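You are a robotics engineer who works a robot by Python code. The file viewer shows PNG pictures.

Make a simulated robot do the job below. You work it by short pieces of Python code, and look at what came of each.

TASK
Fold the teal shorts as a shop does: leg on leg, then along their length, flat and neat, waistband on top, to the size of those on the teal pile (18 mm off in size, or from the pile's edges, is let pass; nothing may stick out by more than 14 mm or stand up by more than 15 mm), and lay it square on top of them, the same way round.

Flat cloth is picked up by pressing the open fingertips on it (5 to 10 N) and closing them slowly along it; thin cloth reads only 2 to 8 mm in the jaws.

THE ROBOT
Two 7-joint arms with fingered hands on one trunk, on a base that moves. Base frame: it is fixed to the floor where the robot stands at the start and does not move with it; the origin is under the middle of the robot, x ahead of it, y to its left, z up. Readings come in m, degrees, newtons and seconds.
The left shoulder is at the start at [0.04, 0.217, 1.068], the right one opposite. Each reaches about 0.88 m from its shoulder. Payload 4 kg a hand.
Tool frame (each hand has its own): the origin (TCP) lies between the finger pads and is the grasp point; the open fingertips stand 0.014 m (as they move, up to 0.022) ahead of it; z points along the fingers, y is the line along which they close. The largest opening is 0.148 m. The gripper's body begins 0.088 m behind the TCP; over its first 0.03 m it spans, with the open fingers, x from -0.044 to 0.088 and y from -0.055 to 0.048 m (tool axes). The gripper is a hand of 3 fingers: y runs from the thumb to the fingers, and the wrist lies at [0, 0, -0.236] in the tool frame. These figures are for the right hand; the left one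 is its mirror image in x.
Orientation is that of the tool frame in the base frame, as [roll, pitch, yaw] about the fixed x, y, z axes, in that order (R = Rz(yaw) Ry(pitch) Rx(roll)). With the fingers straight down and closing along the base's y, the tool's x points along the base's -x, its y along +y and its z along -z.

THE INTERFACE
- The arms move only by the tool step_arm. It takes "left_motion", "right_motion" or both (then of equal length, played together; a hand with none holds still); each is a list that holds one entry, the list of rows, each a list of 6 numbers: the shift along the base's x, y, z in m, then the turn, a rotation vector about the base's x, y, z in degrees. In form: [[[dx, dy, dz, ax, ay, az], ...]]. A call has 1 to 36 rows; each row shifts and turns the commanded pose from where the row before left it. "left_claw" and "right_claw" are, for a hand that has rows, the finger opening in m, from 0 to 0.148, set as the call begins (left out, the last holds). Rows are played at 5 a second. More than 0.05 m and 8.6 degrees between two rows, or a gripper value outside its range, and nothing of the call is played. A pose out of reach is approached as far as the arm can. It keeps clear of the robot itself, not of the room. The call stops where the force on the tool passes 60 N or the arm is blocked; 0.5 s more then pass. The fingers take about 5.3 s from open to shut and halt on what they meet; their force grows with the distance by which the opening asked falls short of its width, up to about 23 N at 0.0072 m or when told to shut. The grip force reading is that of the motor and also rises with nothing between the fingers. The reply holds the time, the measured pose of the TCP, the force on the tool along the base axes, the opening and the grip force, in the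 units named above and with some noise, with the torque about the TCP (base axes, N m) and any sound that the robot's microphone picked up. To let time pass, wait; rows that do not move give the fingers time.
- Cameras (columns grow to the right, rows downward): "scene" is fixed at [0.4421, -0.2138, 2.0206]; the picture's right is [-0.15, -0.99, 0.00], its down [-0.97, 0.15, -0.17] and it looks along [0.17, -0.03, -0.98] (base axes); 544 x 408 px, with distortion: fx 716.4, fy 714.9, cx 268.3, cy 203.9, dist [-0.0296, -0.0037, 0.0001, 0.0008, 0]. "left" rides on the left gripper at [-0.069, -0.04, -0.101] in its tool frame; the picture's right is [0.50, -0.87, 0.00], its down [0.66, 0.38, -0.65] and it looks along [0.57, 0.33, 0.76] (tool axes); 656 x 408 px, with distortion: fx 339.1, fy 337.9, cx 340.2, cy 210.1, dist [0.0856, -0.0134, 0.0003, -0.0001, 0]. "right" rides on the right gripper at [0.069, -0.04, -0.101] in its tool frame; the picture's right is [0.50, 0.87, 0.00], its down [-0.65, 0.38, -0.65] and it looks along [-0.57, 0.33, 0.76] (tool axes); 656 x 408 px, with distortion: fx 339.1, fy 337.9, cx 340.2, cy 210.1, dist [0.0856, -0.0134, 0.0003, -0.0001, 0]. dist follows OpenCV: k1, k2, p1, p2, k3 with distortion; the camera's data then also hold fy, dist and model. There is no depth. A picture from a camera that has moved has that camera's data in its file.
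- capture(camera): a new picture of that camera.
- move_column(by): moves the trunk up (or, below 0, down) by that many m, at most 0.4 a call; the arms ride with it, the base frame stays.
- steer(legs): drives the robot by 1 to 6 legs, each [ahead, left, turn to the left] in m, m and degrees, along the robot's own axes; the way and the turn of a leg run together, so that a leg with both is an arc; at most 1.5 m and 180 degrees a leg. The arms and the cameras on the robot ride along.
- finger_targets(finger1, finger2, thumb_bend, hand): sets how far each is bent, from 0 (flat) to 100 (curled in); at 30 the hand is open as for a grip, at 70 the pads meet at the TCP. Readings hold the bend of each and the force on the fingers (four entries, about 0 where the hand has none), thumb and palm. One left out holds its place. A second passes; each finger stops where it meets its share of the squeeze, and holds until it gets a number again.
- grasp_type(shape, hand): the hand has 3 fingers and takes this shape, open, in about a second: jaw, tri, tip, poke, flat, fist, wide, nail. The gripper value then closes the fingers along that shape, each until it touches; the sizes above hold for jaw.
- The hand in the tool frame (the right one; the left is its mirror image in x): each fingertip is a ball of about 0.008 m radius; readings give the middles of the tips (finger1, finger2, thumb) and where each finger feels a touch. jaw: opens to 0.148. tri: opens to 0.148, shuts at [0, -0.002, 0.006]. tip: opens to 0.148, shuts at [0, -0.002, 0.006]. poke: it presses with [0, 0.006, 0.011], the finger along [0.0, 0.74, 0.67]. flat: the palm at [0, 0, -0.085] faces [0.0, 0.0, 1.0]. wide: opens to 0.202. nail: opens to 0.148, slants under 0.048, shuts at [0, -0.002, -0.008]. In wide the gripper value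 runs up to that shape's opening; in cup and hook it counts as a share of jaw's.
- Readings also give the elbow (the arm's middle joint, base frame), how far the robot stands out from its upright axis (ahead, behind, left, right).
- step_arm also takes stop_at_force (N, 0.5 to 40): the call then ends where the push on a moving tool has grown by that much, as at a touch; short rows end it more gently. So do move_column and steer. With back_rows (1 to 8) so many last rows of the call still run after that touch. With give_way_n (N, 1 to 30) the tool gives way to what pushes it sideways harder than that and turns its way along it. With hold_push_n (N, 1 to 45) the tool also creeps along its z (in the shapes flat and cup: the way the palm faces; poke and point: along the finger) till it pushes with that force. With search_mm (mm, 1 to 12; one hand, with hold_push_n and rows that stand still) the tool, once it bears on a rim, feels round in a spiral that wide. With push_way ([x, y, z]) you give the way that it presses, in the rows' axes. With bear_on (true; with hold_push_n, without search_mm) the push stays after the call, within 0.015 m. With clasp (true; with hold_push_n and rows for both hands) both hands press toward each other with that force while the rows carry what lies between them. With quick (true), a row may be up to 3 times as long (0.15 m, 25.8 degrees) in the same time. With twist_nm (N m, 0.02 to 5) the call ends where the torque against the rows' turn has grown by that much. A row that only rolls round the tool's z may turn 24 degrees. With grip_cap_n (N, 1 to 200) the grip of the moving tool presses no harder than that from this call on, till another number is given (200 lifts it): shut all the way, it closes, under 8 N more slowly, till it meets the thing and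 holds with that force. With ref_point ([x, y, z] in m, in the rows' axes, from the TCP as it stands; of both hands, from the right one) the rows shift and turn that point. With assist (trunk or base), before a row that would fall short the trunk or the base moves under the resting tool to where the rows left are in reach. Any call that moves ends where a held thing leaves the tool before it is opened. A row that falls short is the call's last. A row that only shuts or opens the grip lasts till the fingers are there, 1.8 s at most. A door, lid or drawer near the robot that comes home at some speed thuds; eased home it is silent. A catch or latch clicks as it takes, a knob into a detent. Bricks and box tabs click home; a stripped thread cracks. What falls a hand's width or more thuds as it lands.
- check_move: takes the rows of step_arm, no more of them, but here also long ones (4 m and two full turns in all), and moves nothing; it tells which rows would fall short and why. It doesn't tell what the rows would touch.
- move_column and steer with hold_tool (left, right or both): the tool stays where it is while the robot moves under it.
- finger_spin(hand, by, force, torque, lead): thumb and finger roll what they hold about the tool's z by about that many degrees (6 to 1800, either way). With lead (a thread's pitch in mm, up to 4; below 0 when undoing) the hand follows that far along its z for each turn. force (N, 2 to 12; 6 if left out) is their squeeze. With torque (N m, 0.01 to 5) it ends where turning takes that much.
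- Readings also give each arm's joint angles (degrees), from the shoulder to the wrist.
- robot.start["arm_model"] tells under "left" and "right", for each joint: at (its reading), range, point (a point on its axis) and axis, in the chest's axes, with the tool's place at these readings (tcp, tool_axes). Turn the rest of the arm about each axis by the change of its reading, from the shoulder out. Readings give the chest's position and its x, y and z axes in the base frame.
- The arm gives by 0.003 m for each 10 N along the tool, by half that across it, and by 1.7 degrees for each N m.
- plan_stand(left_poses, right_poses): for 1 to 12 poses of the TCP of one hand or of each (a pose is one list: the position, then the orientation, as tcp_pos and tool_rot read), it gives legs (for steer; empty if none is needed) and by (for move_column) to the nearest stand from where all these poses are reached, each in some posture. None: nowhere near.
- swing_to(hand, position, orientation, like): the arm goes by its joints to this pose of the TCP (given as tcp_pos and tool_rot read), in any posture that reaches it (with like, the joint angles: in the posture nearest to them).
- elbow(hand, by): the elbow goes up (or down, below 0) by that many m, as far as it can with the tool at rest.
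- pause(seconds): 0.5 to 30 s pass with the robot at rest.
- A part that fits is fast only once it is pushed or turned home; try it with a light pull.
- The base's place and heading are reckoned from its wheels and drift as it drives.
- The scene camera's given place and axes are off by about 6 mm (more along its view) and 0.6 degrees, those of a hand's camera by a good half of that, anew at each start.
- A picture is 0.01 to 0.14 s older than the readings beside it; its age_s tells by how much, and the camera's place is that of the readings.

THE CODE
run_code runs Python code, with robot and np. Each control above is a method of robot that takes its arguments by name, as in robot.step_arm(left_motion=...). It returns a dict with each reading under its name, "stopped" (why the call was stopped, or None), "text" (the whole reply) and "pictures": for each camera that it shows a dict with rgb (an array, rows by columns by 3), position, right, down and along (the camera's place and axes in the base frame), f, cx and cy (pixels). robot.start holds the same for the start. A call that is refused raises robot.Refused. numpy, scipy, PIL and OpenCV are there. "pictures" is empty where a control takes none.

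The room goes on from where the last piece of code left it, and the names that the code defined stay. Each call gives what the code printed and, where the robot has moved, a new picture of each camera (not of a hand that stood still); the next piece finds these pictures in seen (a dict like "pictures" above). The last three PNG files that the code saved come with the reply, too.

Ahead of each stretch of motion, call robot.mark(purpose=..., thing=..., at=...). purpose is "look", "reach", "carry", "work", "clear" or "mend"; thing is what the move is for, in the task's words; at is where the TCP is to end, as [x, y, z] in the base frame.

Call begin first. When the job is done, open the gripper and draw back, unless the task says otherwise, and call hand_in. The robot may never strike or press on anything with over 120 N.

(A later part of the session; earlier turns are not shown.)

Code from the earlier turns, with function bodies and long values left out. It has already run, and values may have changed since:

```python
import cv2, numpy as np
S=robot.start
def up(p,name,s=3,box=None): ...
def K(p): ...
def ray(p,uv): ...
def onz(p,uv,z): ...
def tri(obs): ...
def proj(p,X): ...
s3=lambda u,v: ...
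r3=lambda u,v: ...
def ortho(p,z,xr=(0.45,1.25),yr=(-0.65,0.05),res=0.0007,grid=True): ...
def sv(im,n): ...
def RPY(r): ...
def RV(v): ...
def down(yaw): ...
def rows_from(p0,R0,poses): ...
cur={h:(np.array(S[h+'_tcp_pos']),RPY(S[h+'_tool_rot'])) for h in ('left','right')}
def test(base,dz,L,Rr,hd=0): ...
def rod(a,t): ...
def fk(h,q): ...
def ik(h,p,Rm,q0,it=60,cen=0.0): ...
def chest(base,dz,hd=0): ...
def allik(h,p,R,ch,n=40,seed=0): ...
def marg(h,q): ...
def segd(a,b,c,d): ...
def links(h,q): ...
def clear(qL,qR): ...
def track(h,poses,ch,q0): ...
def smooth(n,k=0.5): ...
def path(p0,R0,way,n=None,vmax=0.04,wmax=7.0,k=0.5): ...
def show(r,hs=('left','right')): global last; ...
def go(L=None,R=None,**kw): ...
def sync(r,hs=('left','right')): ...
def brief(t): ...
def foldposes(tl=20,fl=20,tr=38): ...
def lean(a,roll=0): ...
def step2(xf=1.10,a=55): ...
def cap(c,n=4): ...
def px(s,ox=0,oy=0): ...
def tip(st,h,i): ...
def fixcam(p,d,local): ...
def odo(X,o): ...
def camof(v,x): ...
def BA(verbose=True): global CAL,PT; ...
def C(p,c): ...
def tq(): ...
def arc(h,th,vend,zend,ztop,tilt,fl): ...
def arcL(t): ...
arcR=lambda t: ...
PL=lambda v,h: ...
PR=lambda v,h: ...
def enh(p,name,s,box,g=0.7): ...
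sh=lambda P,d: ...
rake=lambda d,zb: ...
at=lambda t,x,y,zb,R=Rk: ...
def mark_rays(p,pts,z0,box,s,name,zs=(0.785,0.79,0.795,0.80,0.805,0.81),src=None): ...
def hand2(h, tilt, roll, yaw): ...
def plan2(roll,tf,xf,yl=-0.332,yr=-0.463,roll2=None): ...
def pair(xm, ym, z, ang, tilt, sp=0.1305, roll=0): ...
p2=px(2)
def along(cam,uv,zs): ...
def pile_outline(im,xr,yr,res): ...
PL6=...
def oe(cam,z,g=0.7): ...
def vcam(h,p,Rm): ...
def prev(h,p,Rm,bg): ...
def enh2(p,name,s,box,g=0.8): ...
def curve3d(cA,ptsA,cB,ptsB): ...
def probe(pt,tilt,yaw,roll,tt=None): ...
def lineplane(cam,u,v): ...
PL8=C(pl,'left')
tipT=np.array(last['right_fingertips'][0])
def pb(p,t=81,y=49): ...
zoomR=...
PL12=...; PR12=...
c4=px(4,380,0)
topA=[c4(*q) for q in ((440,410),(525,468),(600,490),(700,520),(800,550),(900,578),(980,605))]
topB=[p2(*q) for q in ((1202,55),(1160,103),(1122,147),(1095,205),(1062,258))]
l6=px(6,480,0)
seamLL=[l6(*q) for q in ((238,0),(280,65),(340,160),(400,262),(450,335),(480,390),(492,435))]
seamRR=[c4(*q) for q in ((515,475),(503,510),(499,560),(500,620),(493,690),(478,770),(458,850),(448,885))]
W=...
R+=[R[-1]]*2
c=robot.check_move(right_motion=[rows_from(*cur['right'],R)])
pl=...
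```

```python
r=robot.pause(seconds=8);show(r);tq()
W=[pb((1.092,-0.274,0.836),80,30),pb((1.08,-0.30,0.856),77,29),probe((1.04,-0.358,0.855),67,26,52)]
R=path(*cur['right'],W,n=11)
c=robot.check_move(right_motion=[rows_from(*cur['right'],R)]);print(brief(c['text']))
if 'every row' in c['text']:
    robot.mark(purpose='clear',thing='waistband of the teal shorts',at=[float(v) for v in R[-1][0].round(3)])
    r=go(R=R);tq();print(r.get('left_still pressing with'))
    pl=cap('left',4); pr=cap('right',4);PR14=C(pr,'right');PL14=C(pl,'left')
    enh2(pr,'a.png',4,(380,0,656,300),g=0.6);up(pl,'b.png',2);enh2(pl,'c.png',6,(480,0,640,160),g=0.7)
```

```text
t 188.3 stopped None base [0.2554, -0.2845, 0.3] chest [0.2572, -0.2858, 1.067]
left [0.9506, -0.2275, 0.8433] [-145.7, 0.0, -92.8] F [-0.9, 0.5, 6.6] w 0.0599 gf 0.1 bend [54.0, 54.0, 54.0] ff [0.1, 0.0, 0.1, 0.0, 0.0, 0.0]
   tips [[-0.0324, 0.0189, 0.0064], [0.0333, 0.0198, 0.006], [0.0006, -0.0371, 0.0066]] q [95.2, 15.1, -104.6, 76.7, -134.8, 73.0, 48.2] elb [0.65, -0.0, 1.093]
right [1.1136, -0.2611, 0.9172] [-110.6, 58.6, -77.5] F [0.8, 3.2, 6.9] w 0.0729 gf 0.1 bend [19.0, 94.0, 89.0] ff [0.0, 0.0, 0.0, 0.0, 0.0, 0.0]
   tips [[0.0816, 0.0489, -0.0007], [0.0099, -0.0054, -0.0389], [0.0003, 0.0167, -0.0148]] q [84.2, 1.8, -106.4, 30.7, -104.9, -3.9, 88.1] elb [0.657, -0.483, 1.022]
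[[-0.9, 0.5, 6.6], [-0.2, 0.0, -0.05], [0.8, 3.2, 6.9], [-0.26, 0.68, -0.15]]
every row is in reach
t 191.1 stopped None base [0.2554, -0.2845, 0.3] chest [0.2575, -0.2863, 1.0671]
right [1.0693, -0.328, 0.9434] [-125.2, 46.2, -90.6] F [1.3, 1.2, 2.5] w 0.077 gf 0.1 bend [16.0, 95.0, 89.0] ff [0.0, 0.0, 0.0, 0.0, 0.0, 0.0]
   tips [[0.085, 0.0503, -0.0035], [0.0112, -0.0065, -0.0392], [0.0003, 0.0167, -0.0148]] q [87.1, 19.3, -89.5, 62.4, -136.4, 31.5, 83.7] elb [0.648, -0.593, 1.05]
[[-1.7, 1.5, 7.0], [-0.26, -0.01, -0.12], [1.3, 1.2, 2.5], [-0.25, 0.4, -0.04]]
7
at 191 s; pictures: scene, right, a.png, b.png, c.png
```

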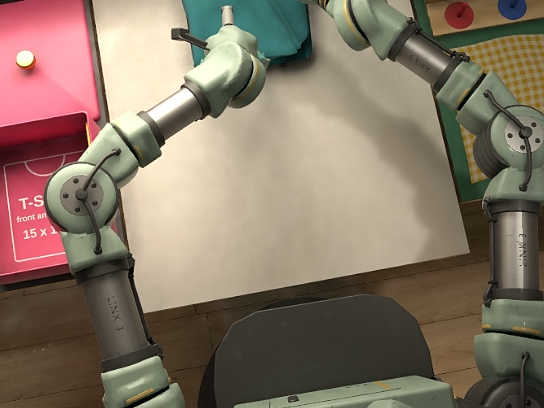

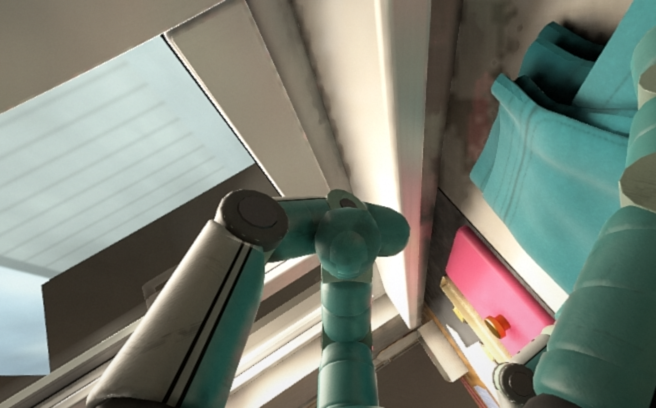

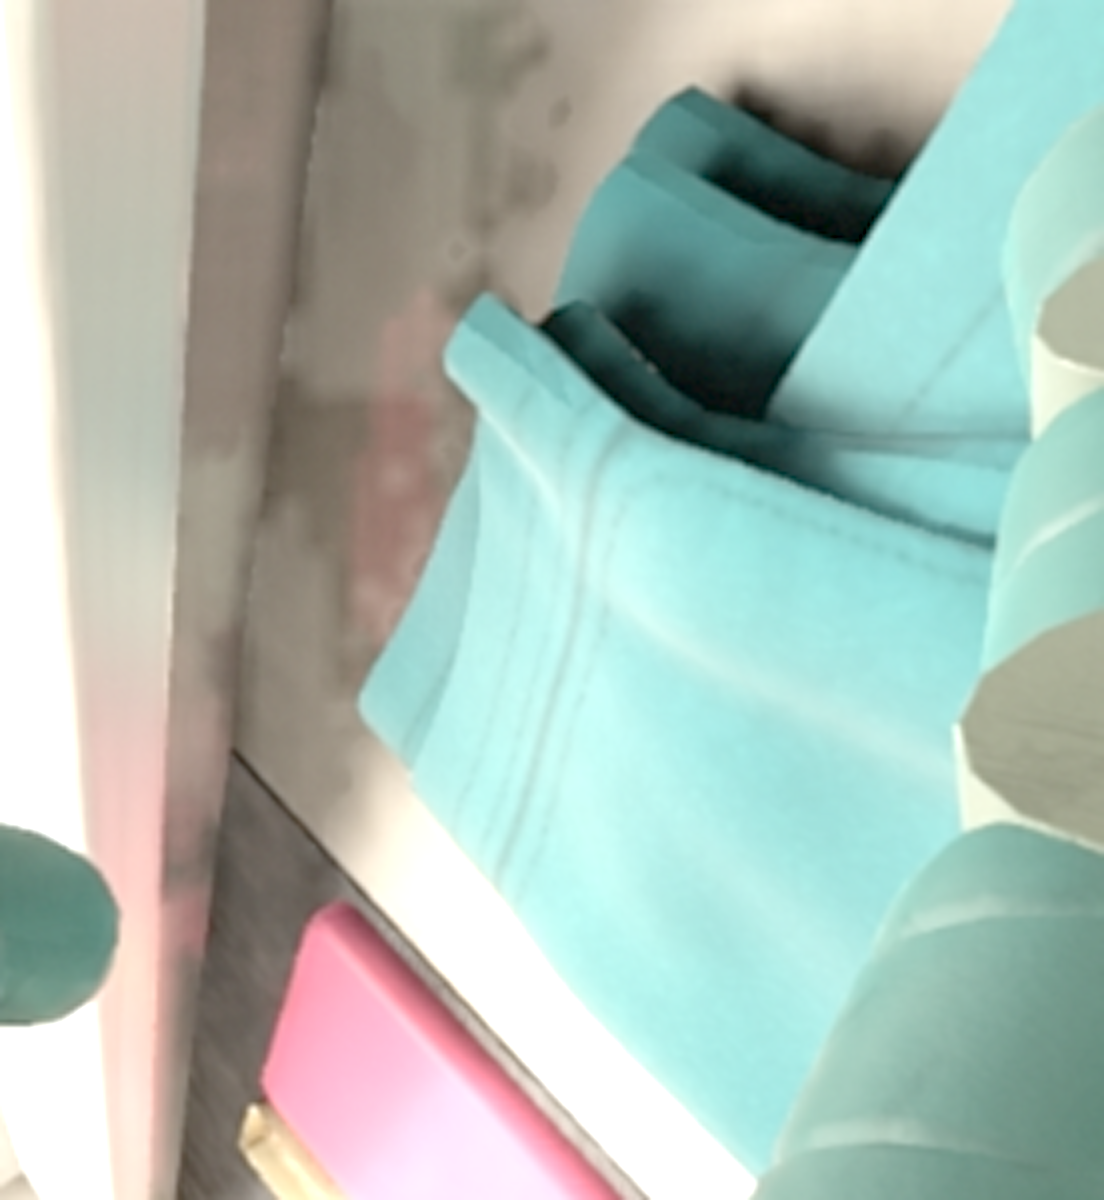

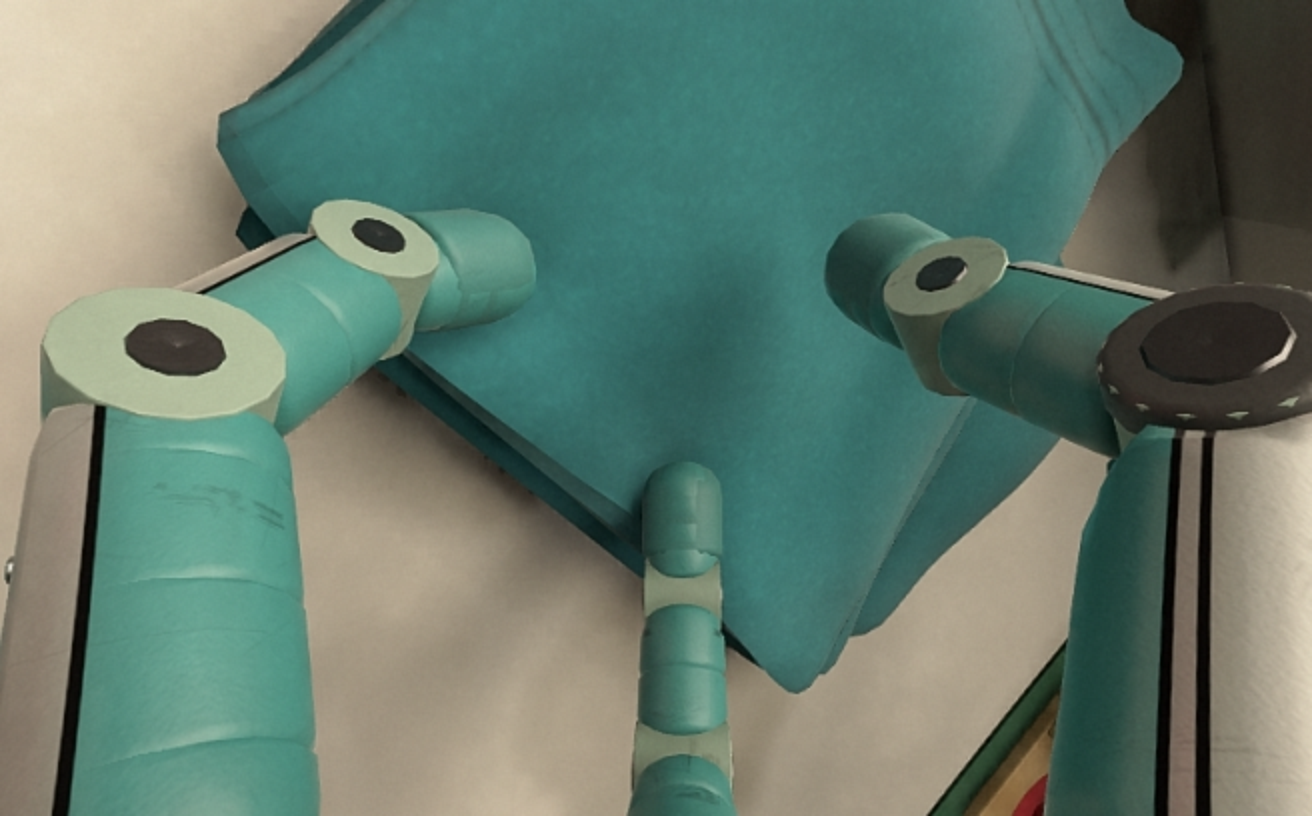

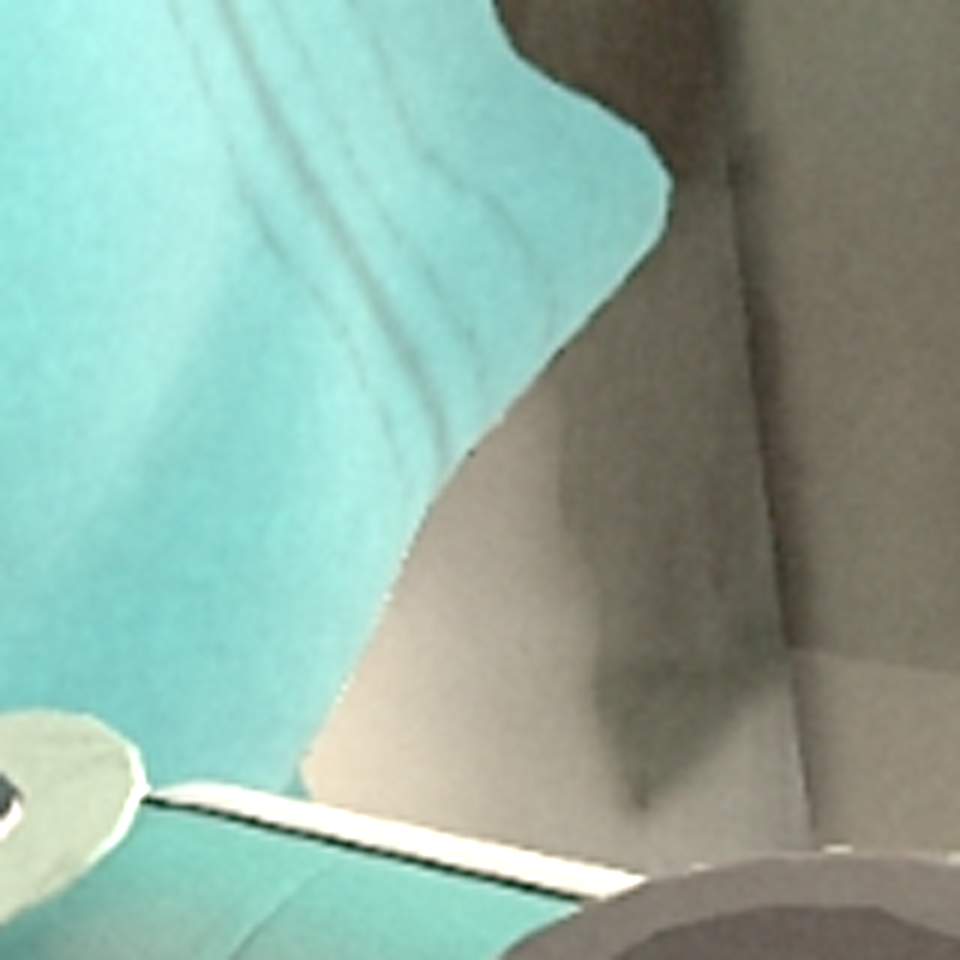

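```python
print('top corner',tri([(PR14,c4(447,360)),(PL14,l6(645,140))]),tri([(PR14,c4(465,322)),(PL14,l6(670,180))]),tri([(PR14,c4(487,295)),(PL14,l6(665,230))]))
print('seam R',tri([(PR14,c4(620,428)),(PL14,l6(445,470))]))
topA=[c4(*q) for q in ((540,335),(620,410),(700,447),(800,480),(900,515))]
topB=[l6(*q) for q in ((665,230),(560,355),(470,455),(425,520),(380,620),(305,760))]
for o in curve3d(PR14,topA,PL14,topB):print('top edge',o)
```

```text
top corner (array([ 1.107 , -0.275 ,  0.8294]), [0.0012, 0.0012]) (array([ 1.1083, -0.2804,  0.8286]), [0.0001, 0.0001]) (array([ 1.1077, -0.285 ,  0.8276]), [0.0006, 0.0006])
seam R (array([ 1.0789, -0.2849,  0.8292]), [0.0009, 0.0009])
top edge (array([ 1.0967, -0.2864,  0.828 ]), 0.52)
top edge (array([ 1.0811, -0.286 ,  0.829 ]), 0.49)
top edge (array([ 1.0694, -0.2899,  0.8295]), 0.32)
top edge (array([ 1.0575, -0.2949,  0.8295]), 0.63)
top edge (array([ 1.0472, -0.2975,  0.828 ]), 15.97)
at 191 s; pictures: none, as the robot has not moved
```

```python
sync(last,('left',))
p0,R0=cur['left'];cur['left']=(p0-[0,0,0.002],R0)
robot.mark(purpose='clear',thing='fold of the teal shorts',at=[0.945,-0.228,0.885])
L=path(*cur['left'],[(p0+[0,0,0.015],R0),(np.array([0.945,-0.228,0.885]),R0)],n=6)
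r=go(L=L);tq()
ps=cap('scene',5);pl=cap('left',8); pr=cap('right',8)
PL15=C(pl,'left');PR15=C(pr,'right');PS15=C(ps,'scene')
up(ps,'a.png',4,(140,0,380,140));up(pl,'b.png',2);up(pr,'c.png',2)
```

```text
t 192.9 stopped None base [0.2554, -0.2845, 0.3] chest [0.2586, -0.2862, 1.0671]
left [0.9452, -0.2281, 0.8841] [-145.8, 0.1, -92.8] F [-0.4, 0.3, -0.3] w 0.0607 gf 0.2 bend [54.0, 53.0, 54.0] ff [0.0, 0.1, 0.0, 0.0, 0.0, 0.2]
   tips [[-0.0324, 0.0189, 0.0064], [0.0344, 0.0188, 0.0056], [0.0006, -0.0371, 0.0066]] q [99.6, 15.8, -103.8, 78.9, -132.3, 76.5, 46.2] elb [0.646, 0.004, 1.121]
[[-0.4, 0.3, -0.3], [-0.04, -0.08, -0.03], [1.3, 1.2, 2.4], [-0.24, 0.39, -0.03]]
at 193 s; pictures: scene, left, a.png, b.png, c.png
```

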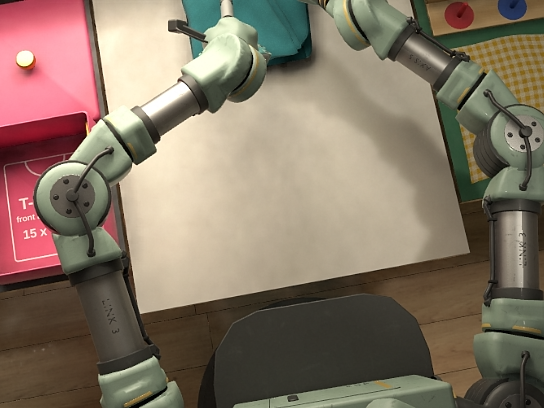

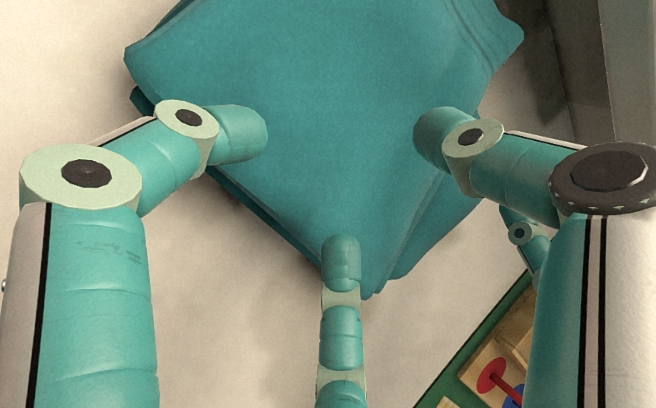

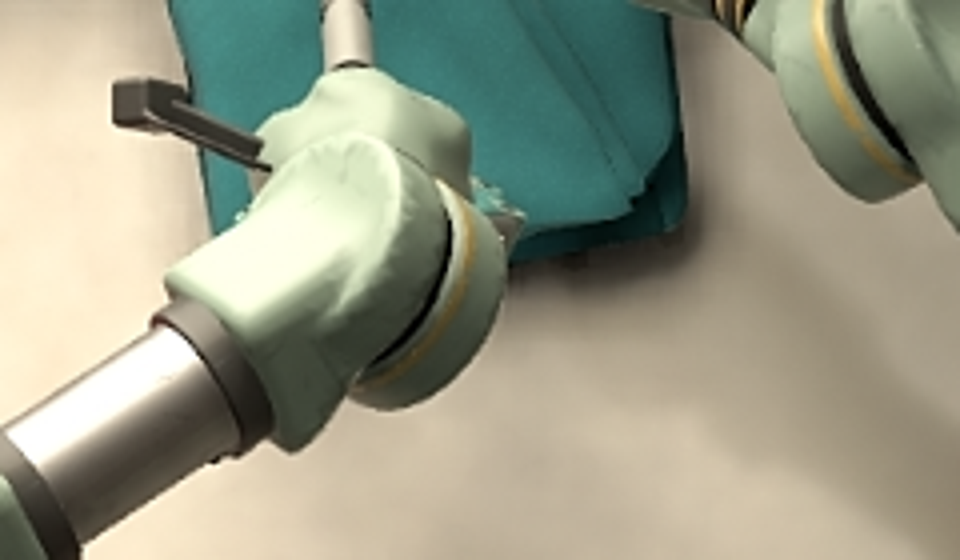

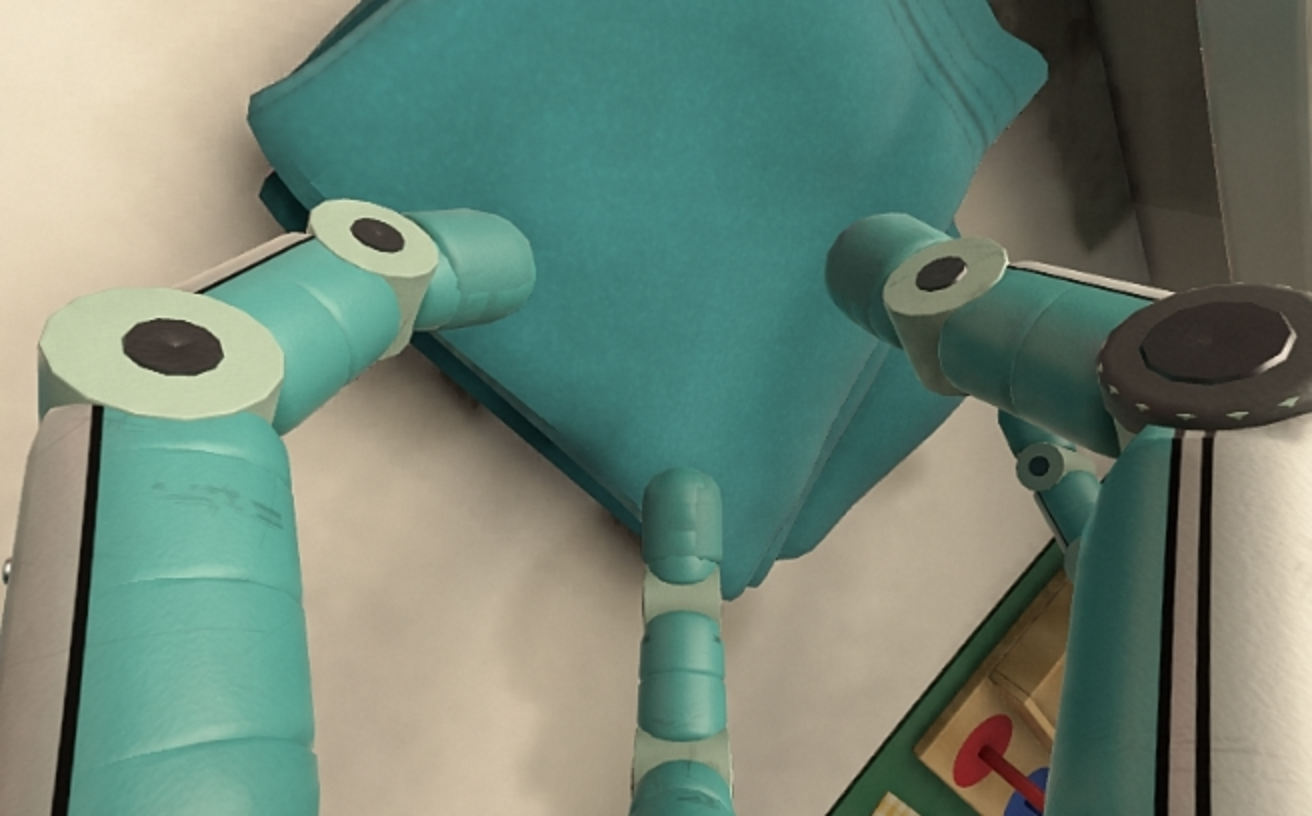

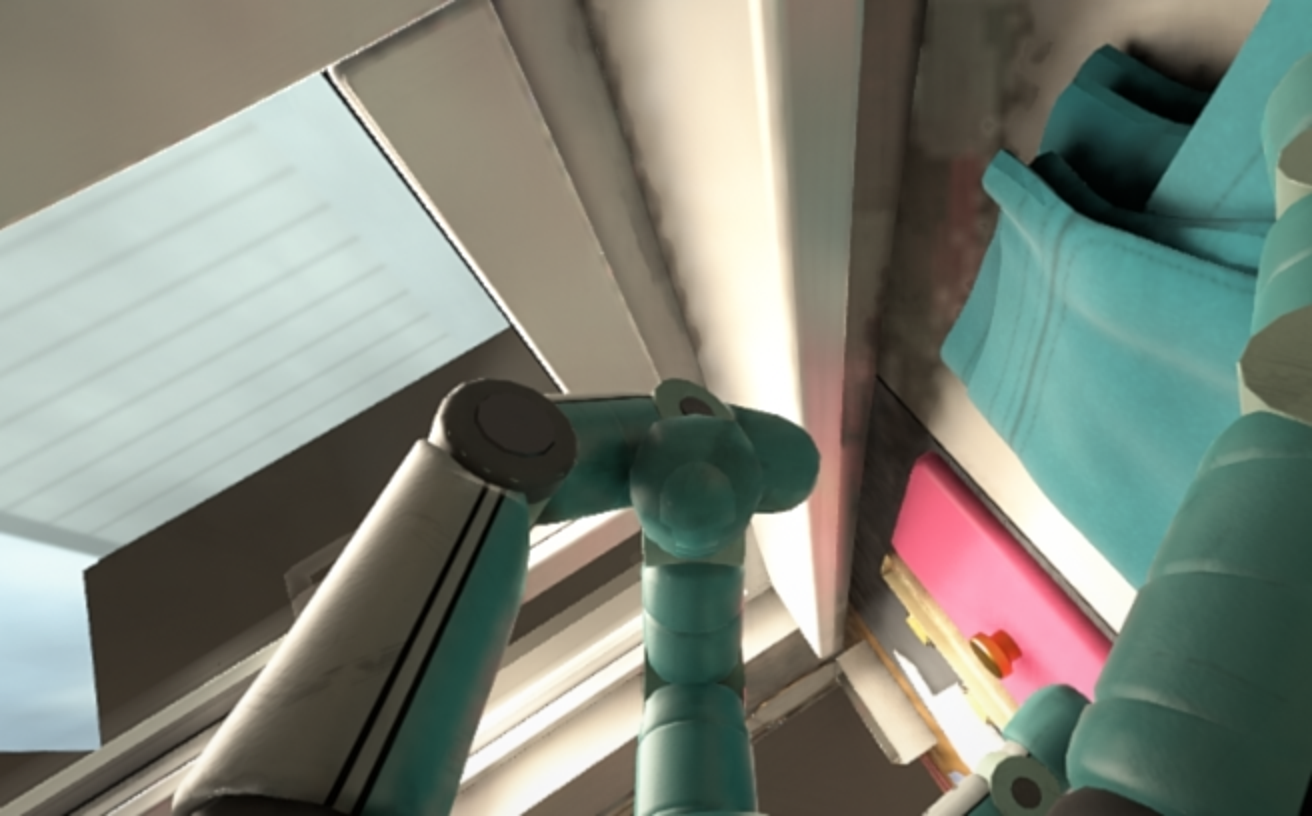

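```python
def sweep(cams,xr=(0.90,1.13),yr=(-0.39,-0.14),res=0.0005,zs=np.arange(0.805,0.85,0.001),win=9,s1=1.2,s2=5):
    best=None;SC=[]
    for z in zs:
        I=[];M=[]
        for c in cams:
            o=ortho(c,z,xr,yr,res,grid=False).astype(np.float32)
            m=((o[...,1]>15)&(o[...,0]<0.7*o[...,1])).astype(np.float32)
            g=np.log(o[...,1]+o[...,2]+5)
            h=cv2.GaussianBlur(g,(0,0),s1)-cv2.GaussianBlur(g,(0,0),s2)
            h=np.clip(h,-0.02,0.02)*m
            I.append(h);M.append(m)
        tot=0;k=0
        for i in range(len(cams)):
            for j in range(i):
                G=lambda a:cv2.GaussianBlur(a,(0,0),win)
                tot=tot+G(I[i]*I[j])/np.sqrt(G(I[i]**2)*G(I[j]**2)+1e-14);k+=1
        SC.append(tot/k)
    SC=np.array(SC);return zs[SC.argmax(0)],SC.max(0),xr,yr,res
def showh(o,name,thr=0.45):
    H,S_,xr,yr,res=o
    im=cv2.applyColorMap((((H-0.81)/0.03).clip(0,1)*255).astype(np.uint8),cv2.COLORMAP_JET)[...,::-1].copy();im[S_<thr]=40
    im=cv2.resize(im,None,fx=2,fy=2,interpolation=cv2.INTER_NEAREST)
    for x in np.arange(0.93,1.12,0.015):
        for y in np.arange(-0.16,-0.38,-0.02):
            i=int((xr[1]-x)/res);j=int((yr[1]-y)/res)
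            if S_[i,j]>thr:cv2.putText(im,'%d'%round(H[i,j]*1000),(2*j-14,2*i+4),0,0.45,(0,0,0),1)
    for x in np.arange(0.93,1.12,0.03):cv2.putText(im,'%.2f'%x,(2,int(2*(xr[1]-x)/res)+4),0,0.45,(255,255,255),1)
    for y in np.arange(-0.16,-0.38,-0.04):cv2.putText(im,'%.2f'%y,(int(2*(yr[1]-y)/res)-20,14),0,0.45,(255,255,255),1)
    sv(im,name)
showh(sweep([PL14,PL15]),'a.png');showh(sweep([PL6,PL8]),'b.png')
```

```text
at 193 s; pictures: a.png, b.png
```

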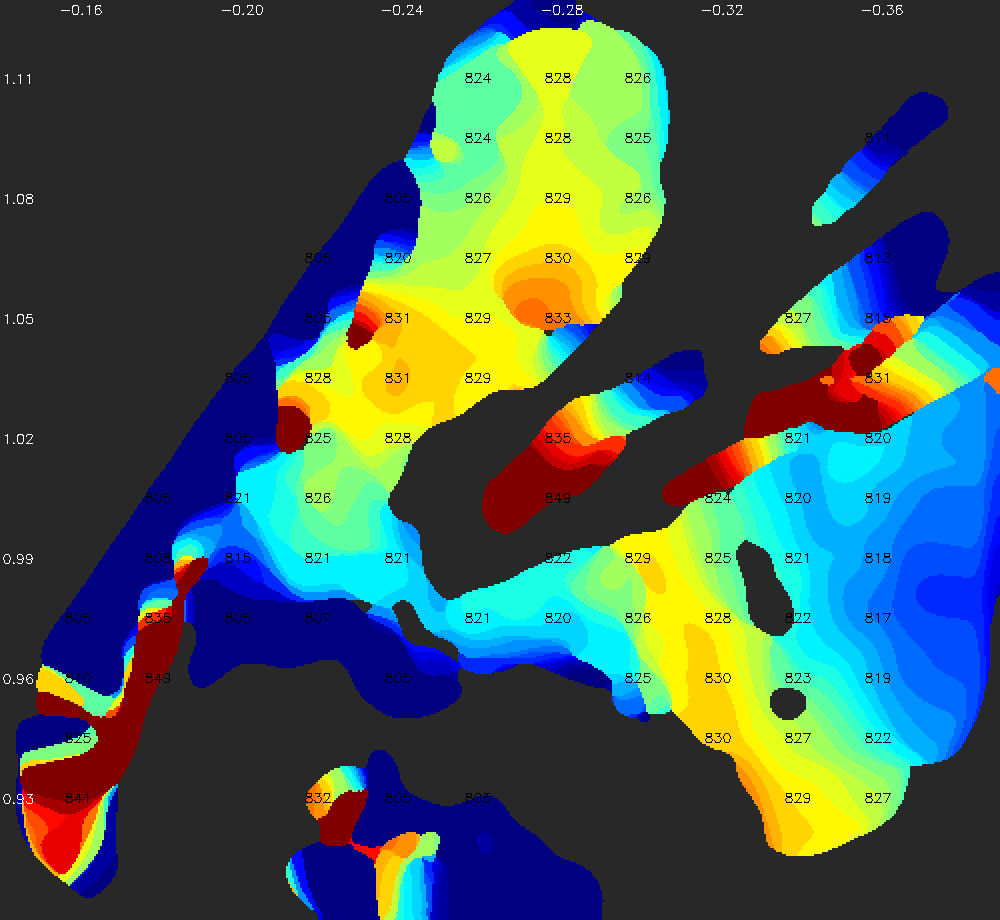

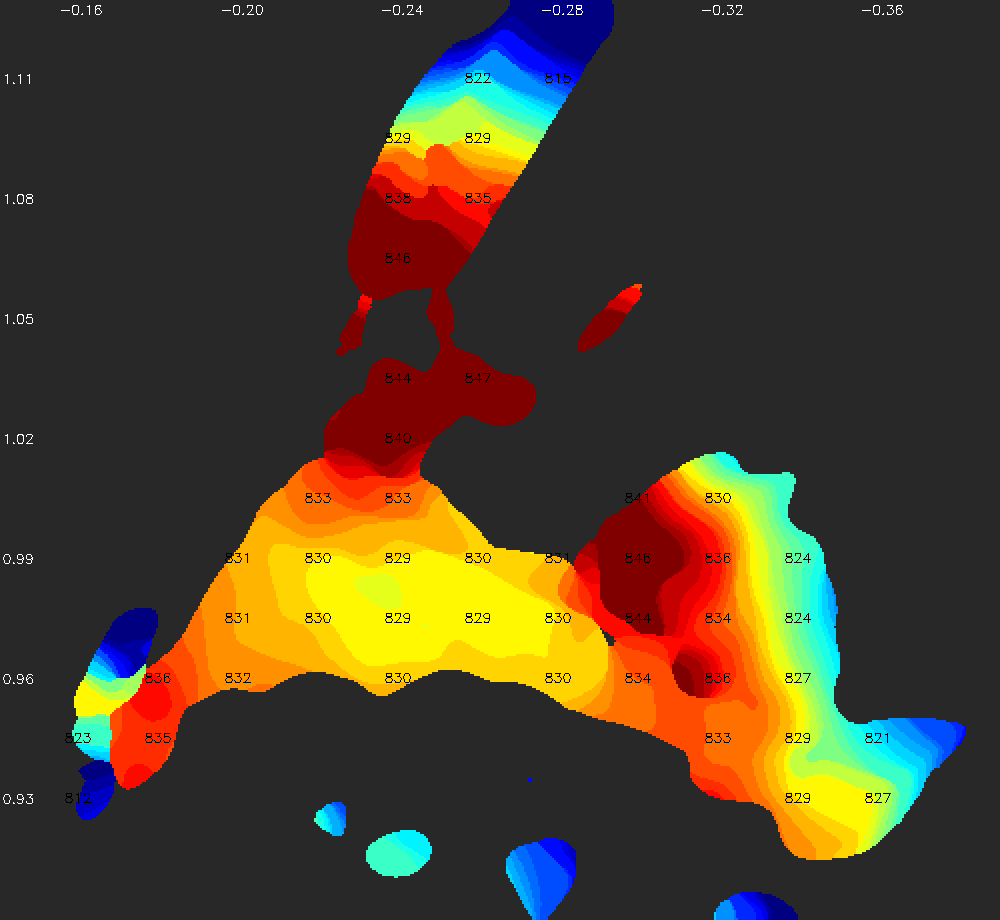

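```python
ims=[]
for (x,z,t,dy,yaw) in ((0.96,0.94,45,0.0,0),(0.98,0.95,45,0.01,0),(0.97,0.93,45,0.01,10)):
    a_=prev('left',[x,-0.165+dy,z],hand2('left',t,0,-yaw),S['pictures']['left']['rgb'].astype(np.uint8))
    b_=prev('right',[x,-0.355-dy,z],hand2('right',t,0,yaw),S['pictures']['right']['rgb'].astype(np.uint8))
    ims.append(np.hstack([a_,b_]))
sv(np.vstack(ims),'a.png')
```

```text
at 193 s; pictures: a.png
```

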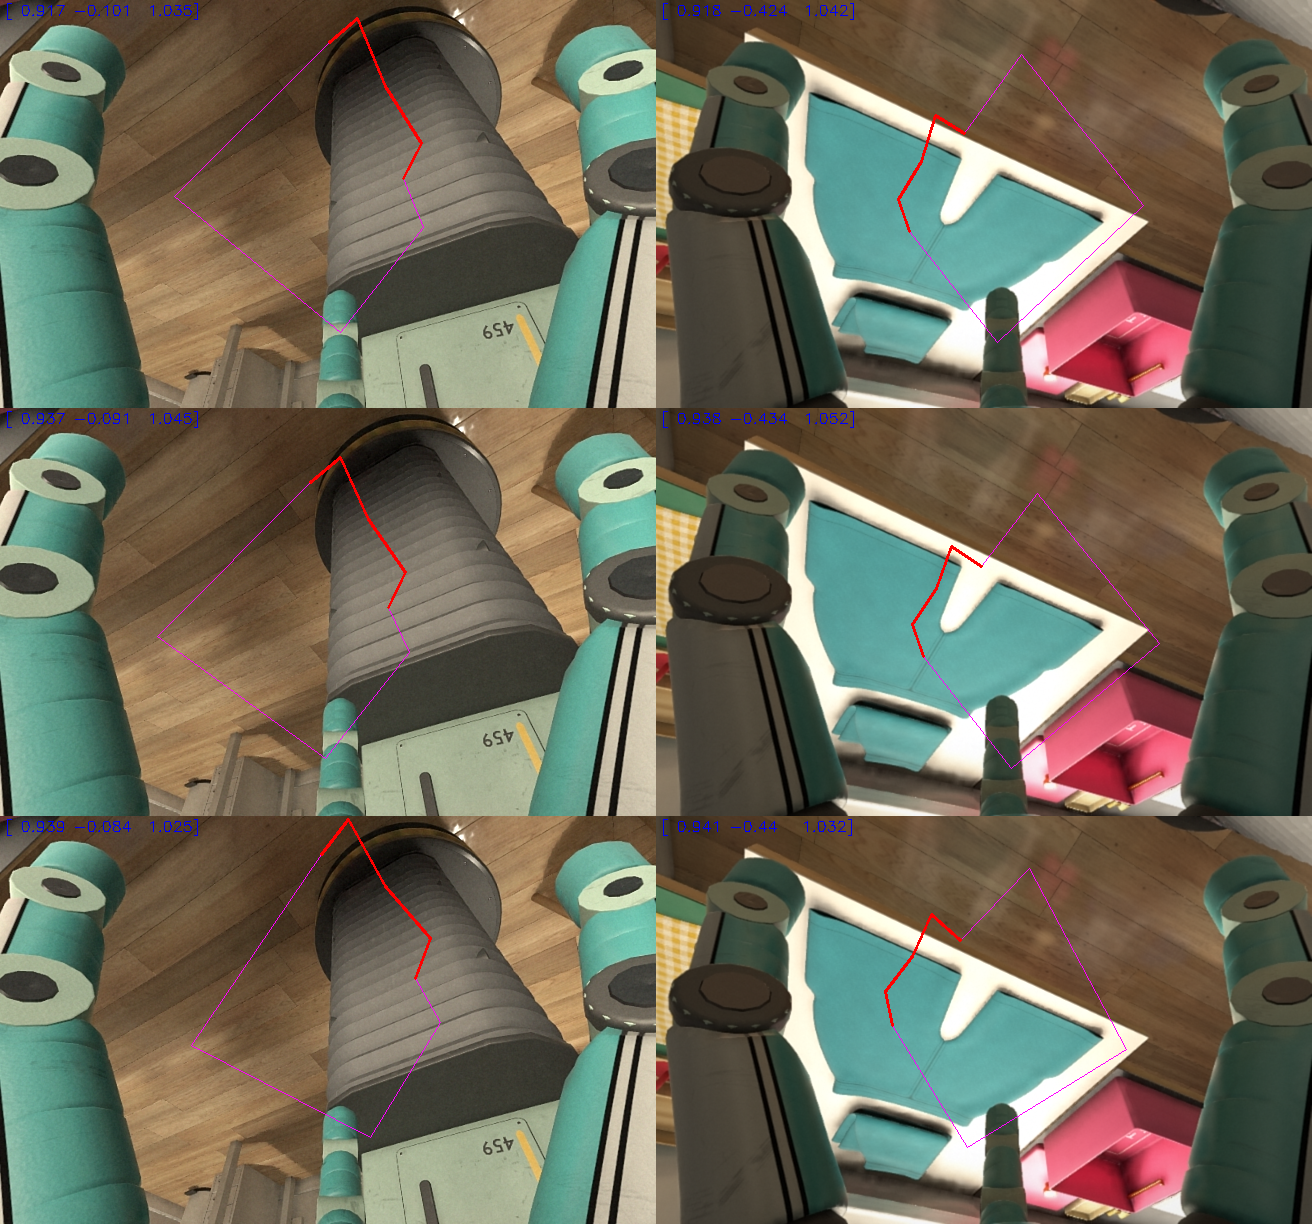

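```python
tl=(np.array([0.955,-0.16,0.94]),hand2('left',45,0,0));tr=(np.array([0.955,-0.37,0.945]),hand2('right',45,0,0))
n=13
L=path(*cur['left'],[tl],n=n);R=path(*cur['right'],[tr],n=n)
print(np.array([p+Q.apply(tipT) for p,Q in R]).round(3)[::2])
c=robot.check_move(left_motion=[rows_from(*cur['left'],L)],right_motion=[rows_from(*cur['right'],R)]);print(brief(c['text']))
if 'every row' in c['text']:
    robot.mark(purpose='clear',thing='teal shorts',at=[0.955,-0.37,0.945])
    r=go(L,R,left_claw=0.148);tq()
    r=robot.grasp_type(shape='jaw',hand='right');show(r)
    ps=cap('scene',6);pl=cap('left',10); pr=cap('right',10)
    PL16=C(pl,'left');PR16=C(pr,'right');PS16=C(ps,'scene')
    up(pl,'b.png',2);up(pr,'c.png',2)
```

```text
[[ 1.034 -0.363  0.857]
 [ 1.017 -0.379  0.862]
 [ 0.995 -0.398  0.87 ]
 [ 0.971 -0.417  0.881]
 [ 0.949 -0.434  0.893]
 [ 0.93  -0.447  0.904]
 [ 0.917 -0.456  0.913]]
every row is in reach
t 196.9 stopped None base [0.2554, -0.2845, 0.3] chest [0.2582, -0.2858, 1.0671]
left [0.9549, -0.1599, 0.939] [-134.9, 0.3, -90.0] F [-0.1, 1.4, 0.2] w 0.1473 gf 0.0 bend [30.0, 30.0, 30.0] ff [0.0, 0.0, 0.1, 0.0, 0.0, 0.1]
   tips [[-0.0708, 0.0408, 0.0054], [0.0709, 0.041, 0.0058], [0.0002, -0.0818, 0.0066]] q [103.8, 26.0, -104.5, 90.0, -142.8, 75.7, 53.5] elb [0.623, 0.067, 1.142]
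right [0.9531, -0.3706, 0.9451] [-135.6, -0.5, -90.1] F [0.8, -0.1, 1.1] w 0.077 gf 0.0 bend [16.0, 95.0, 89.0] ff [0.0, 0.0, 0.0, 0.0, 0.1, 0.0]
   tips [[0.085, 0.0503, -0.0035], [0.0112, -0.0065, -0.0392], [0.0003, 0.0167, -0.0148]] q [111.0, 19.0, -115.0, 87.8, -134.3, 69.7, 61.9] elb [0.629, -0.593, 1.183]
[[-0.1, 1.4, 0.2], [-0.16, 0.01, -0.17], [0.8, -0.1, 1.1], [0.04, 0.22, 0.03]]
t 197.8 stopped None base [0.2554, -0.2845, 0.3] chest [0.2582, -0.2858, 1.0671]
left [0.9549, -0.1599, 0.9391] [-134.9, 0.3, -90.0] F [-0.3, 1.3, 0.1] w 0.1473 gf 0.0 bend [30.0, 30.0, 30.0] ff [0.0, 0.0, 0.1, 0.0, 0.1, 0.0]
   tips [[-0.0708, 0.0408, 0.0054], [0.0709, 0.041, 0.0058], [0.0002, -0.0818, 0.0066]] q [103.8, 26.0, -104.5, 90.0, -142.8, 75.7, 53.5] elb [0.623, 0.066, 1.142]
right [0.9533, -0.3709, 0.9451] [-135.6, -0.5, -90.2] F [0.8, 0.0, 1.0] w 0.1458 gf 0.0 bend [29.0, 32.0, 31.0] ff [0.0, 0.0, 0.0, 0.1, 0.0, 0.0]
   tips [[0.0723, 0.0401, 0.0052], [-0.0686, 0.0397, 0.0061], [0.0001, -0.0781, 0.0074]] q [111.0, 19.0, -115.0, 87.7, -134.3, 69.7, 61.9] elb [0.63, -0.594, 1.183]
at 198 s; pictures: scene, right, left, b.png, c.png
```

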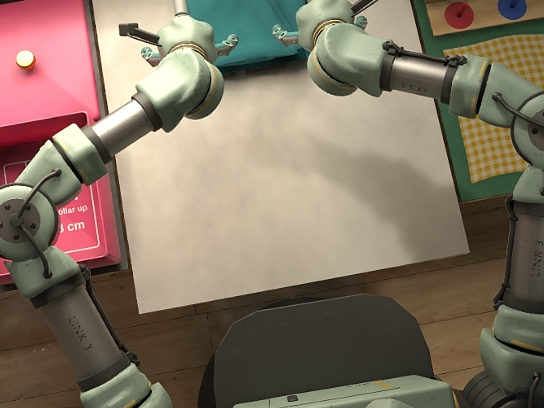

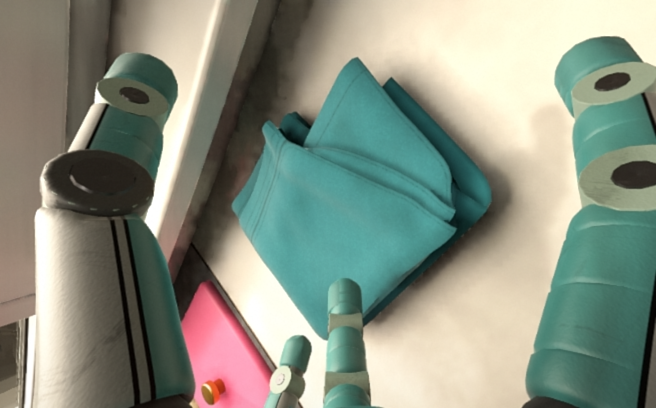

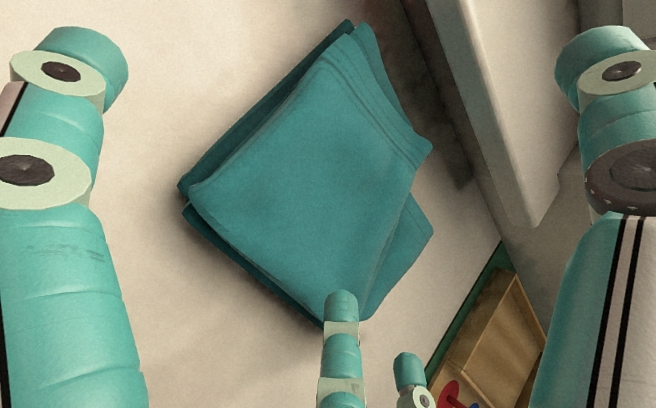

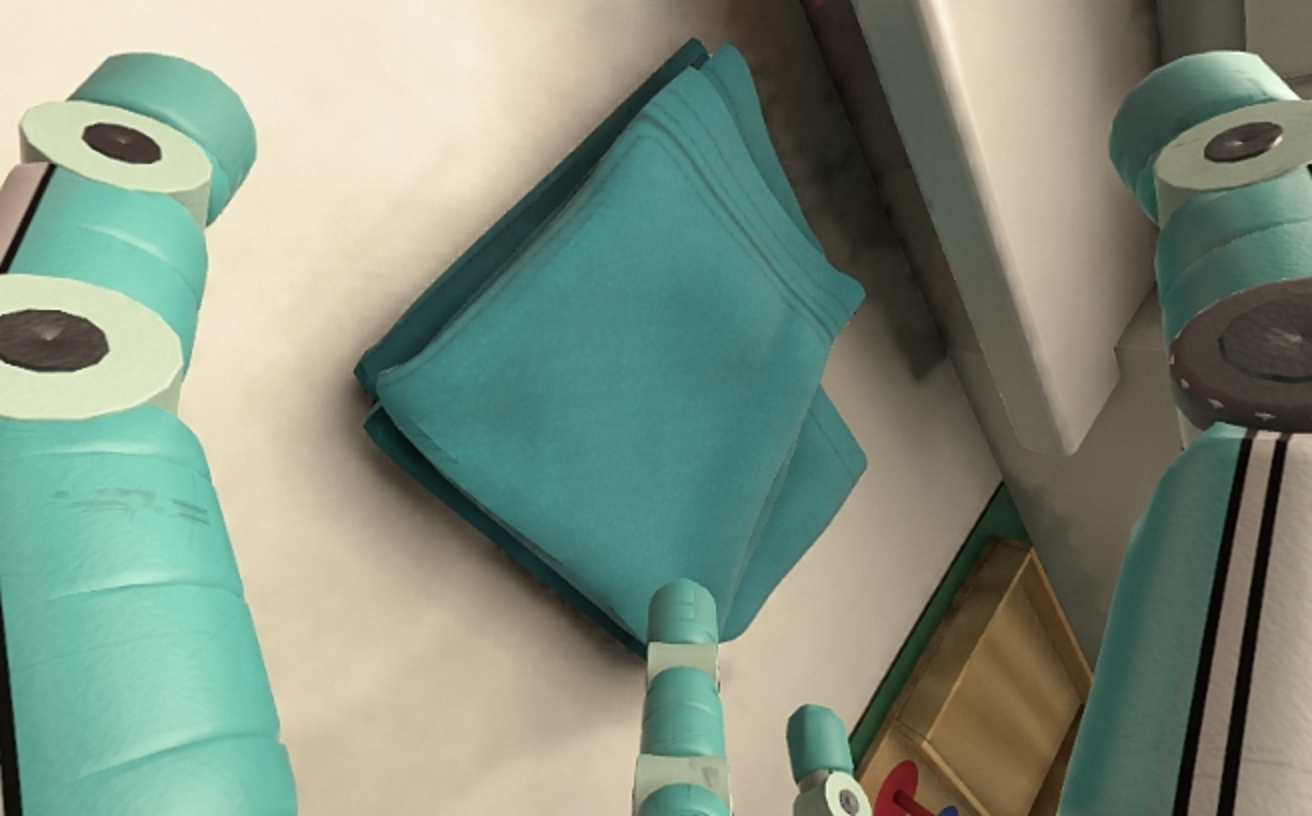

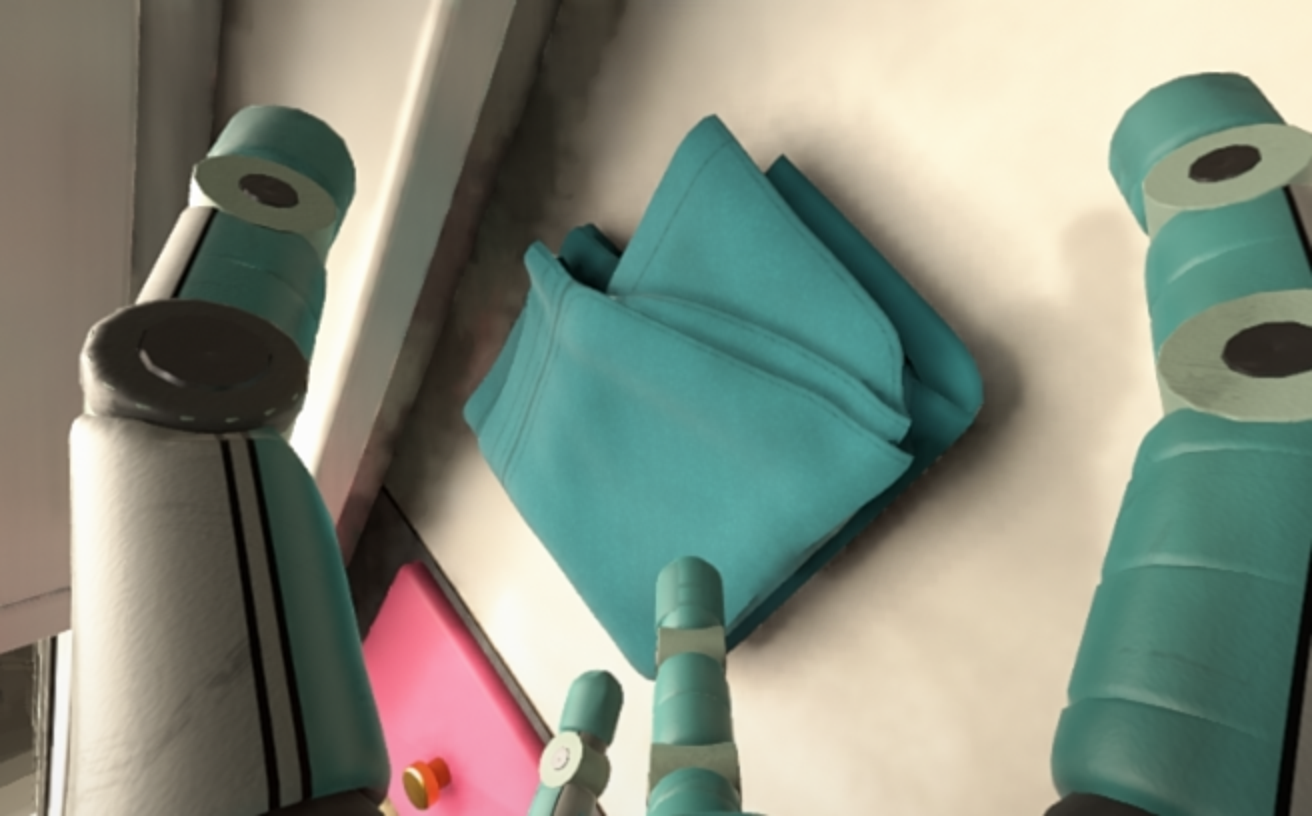

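```python
o1=sweep([PL16,PR16],win=12,s1=1.6,s2=6);showh(o1,'a.png',0.3)
o2=sweep([PL15,PL16],win=9);showh(o2,'b.png',0.4)
xr=(0.87,1.17);yr=(-0.42,-0.11);res=0.0004
sv(np.hstack([oe(PL16,0.82),oe(PR16,0.82)]),'c.png')
```

```text
at 198 s; pictures: a.png, b.png, c.png
```

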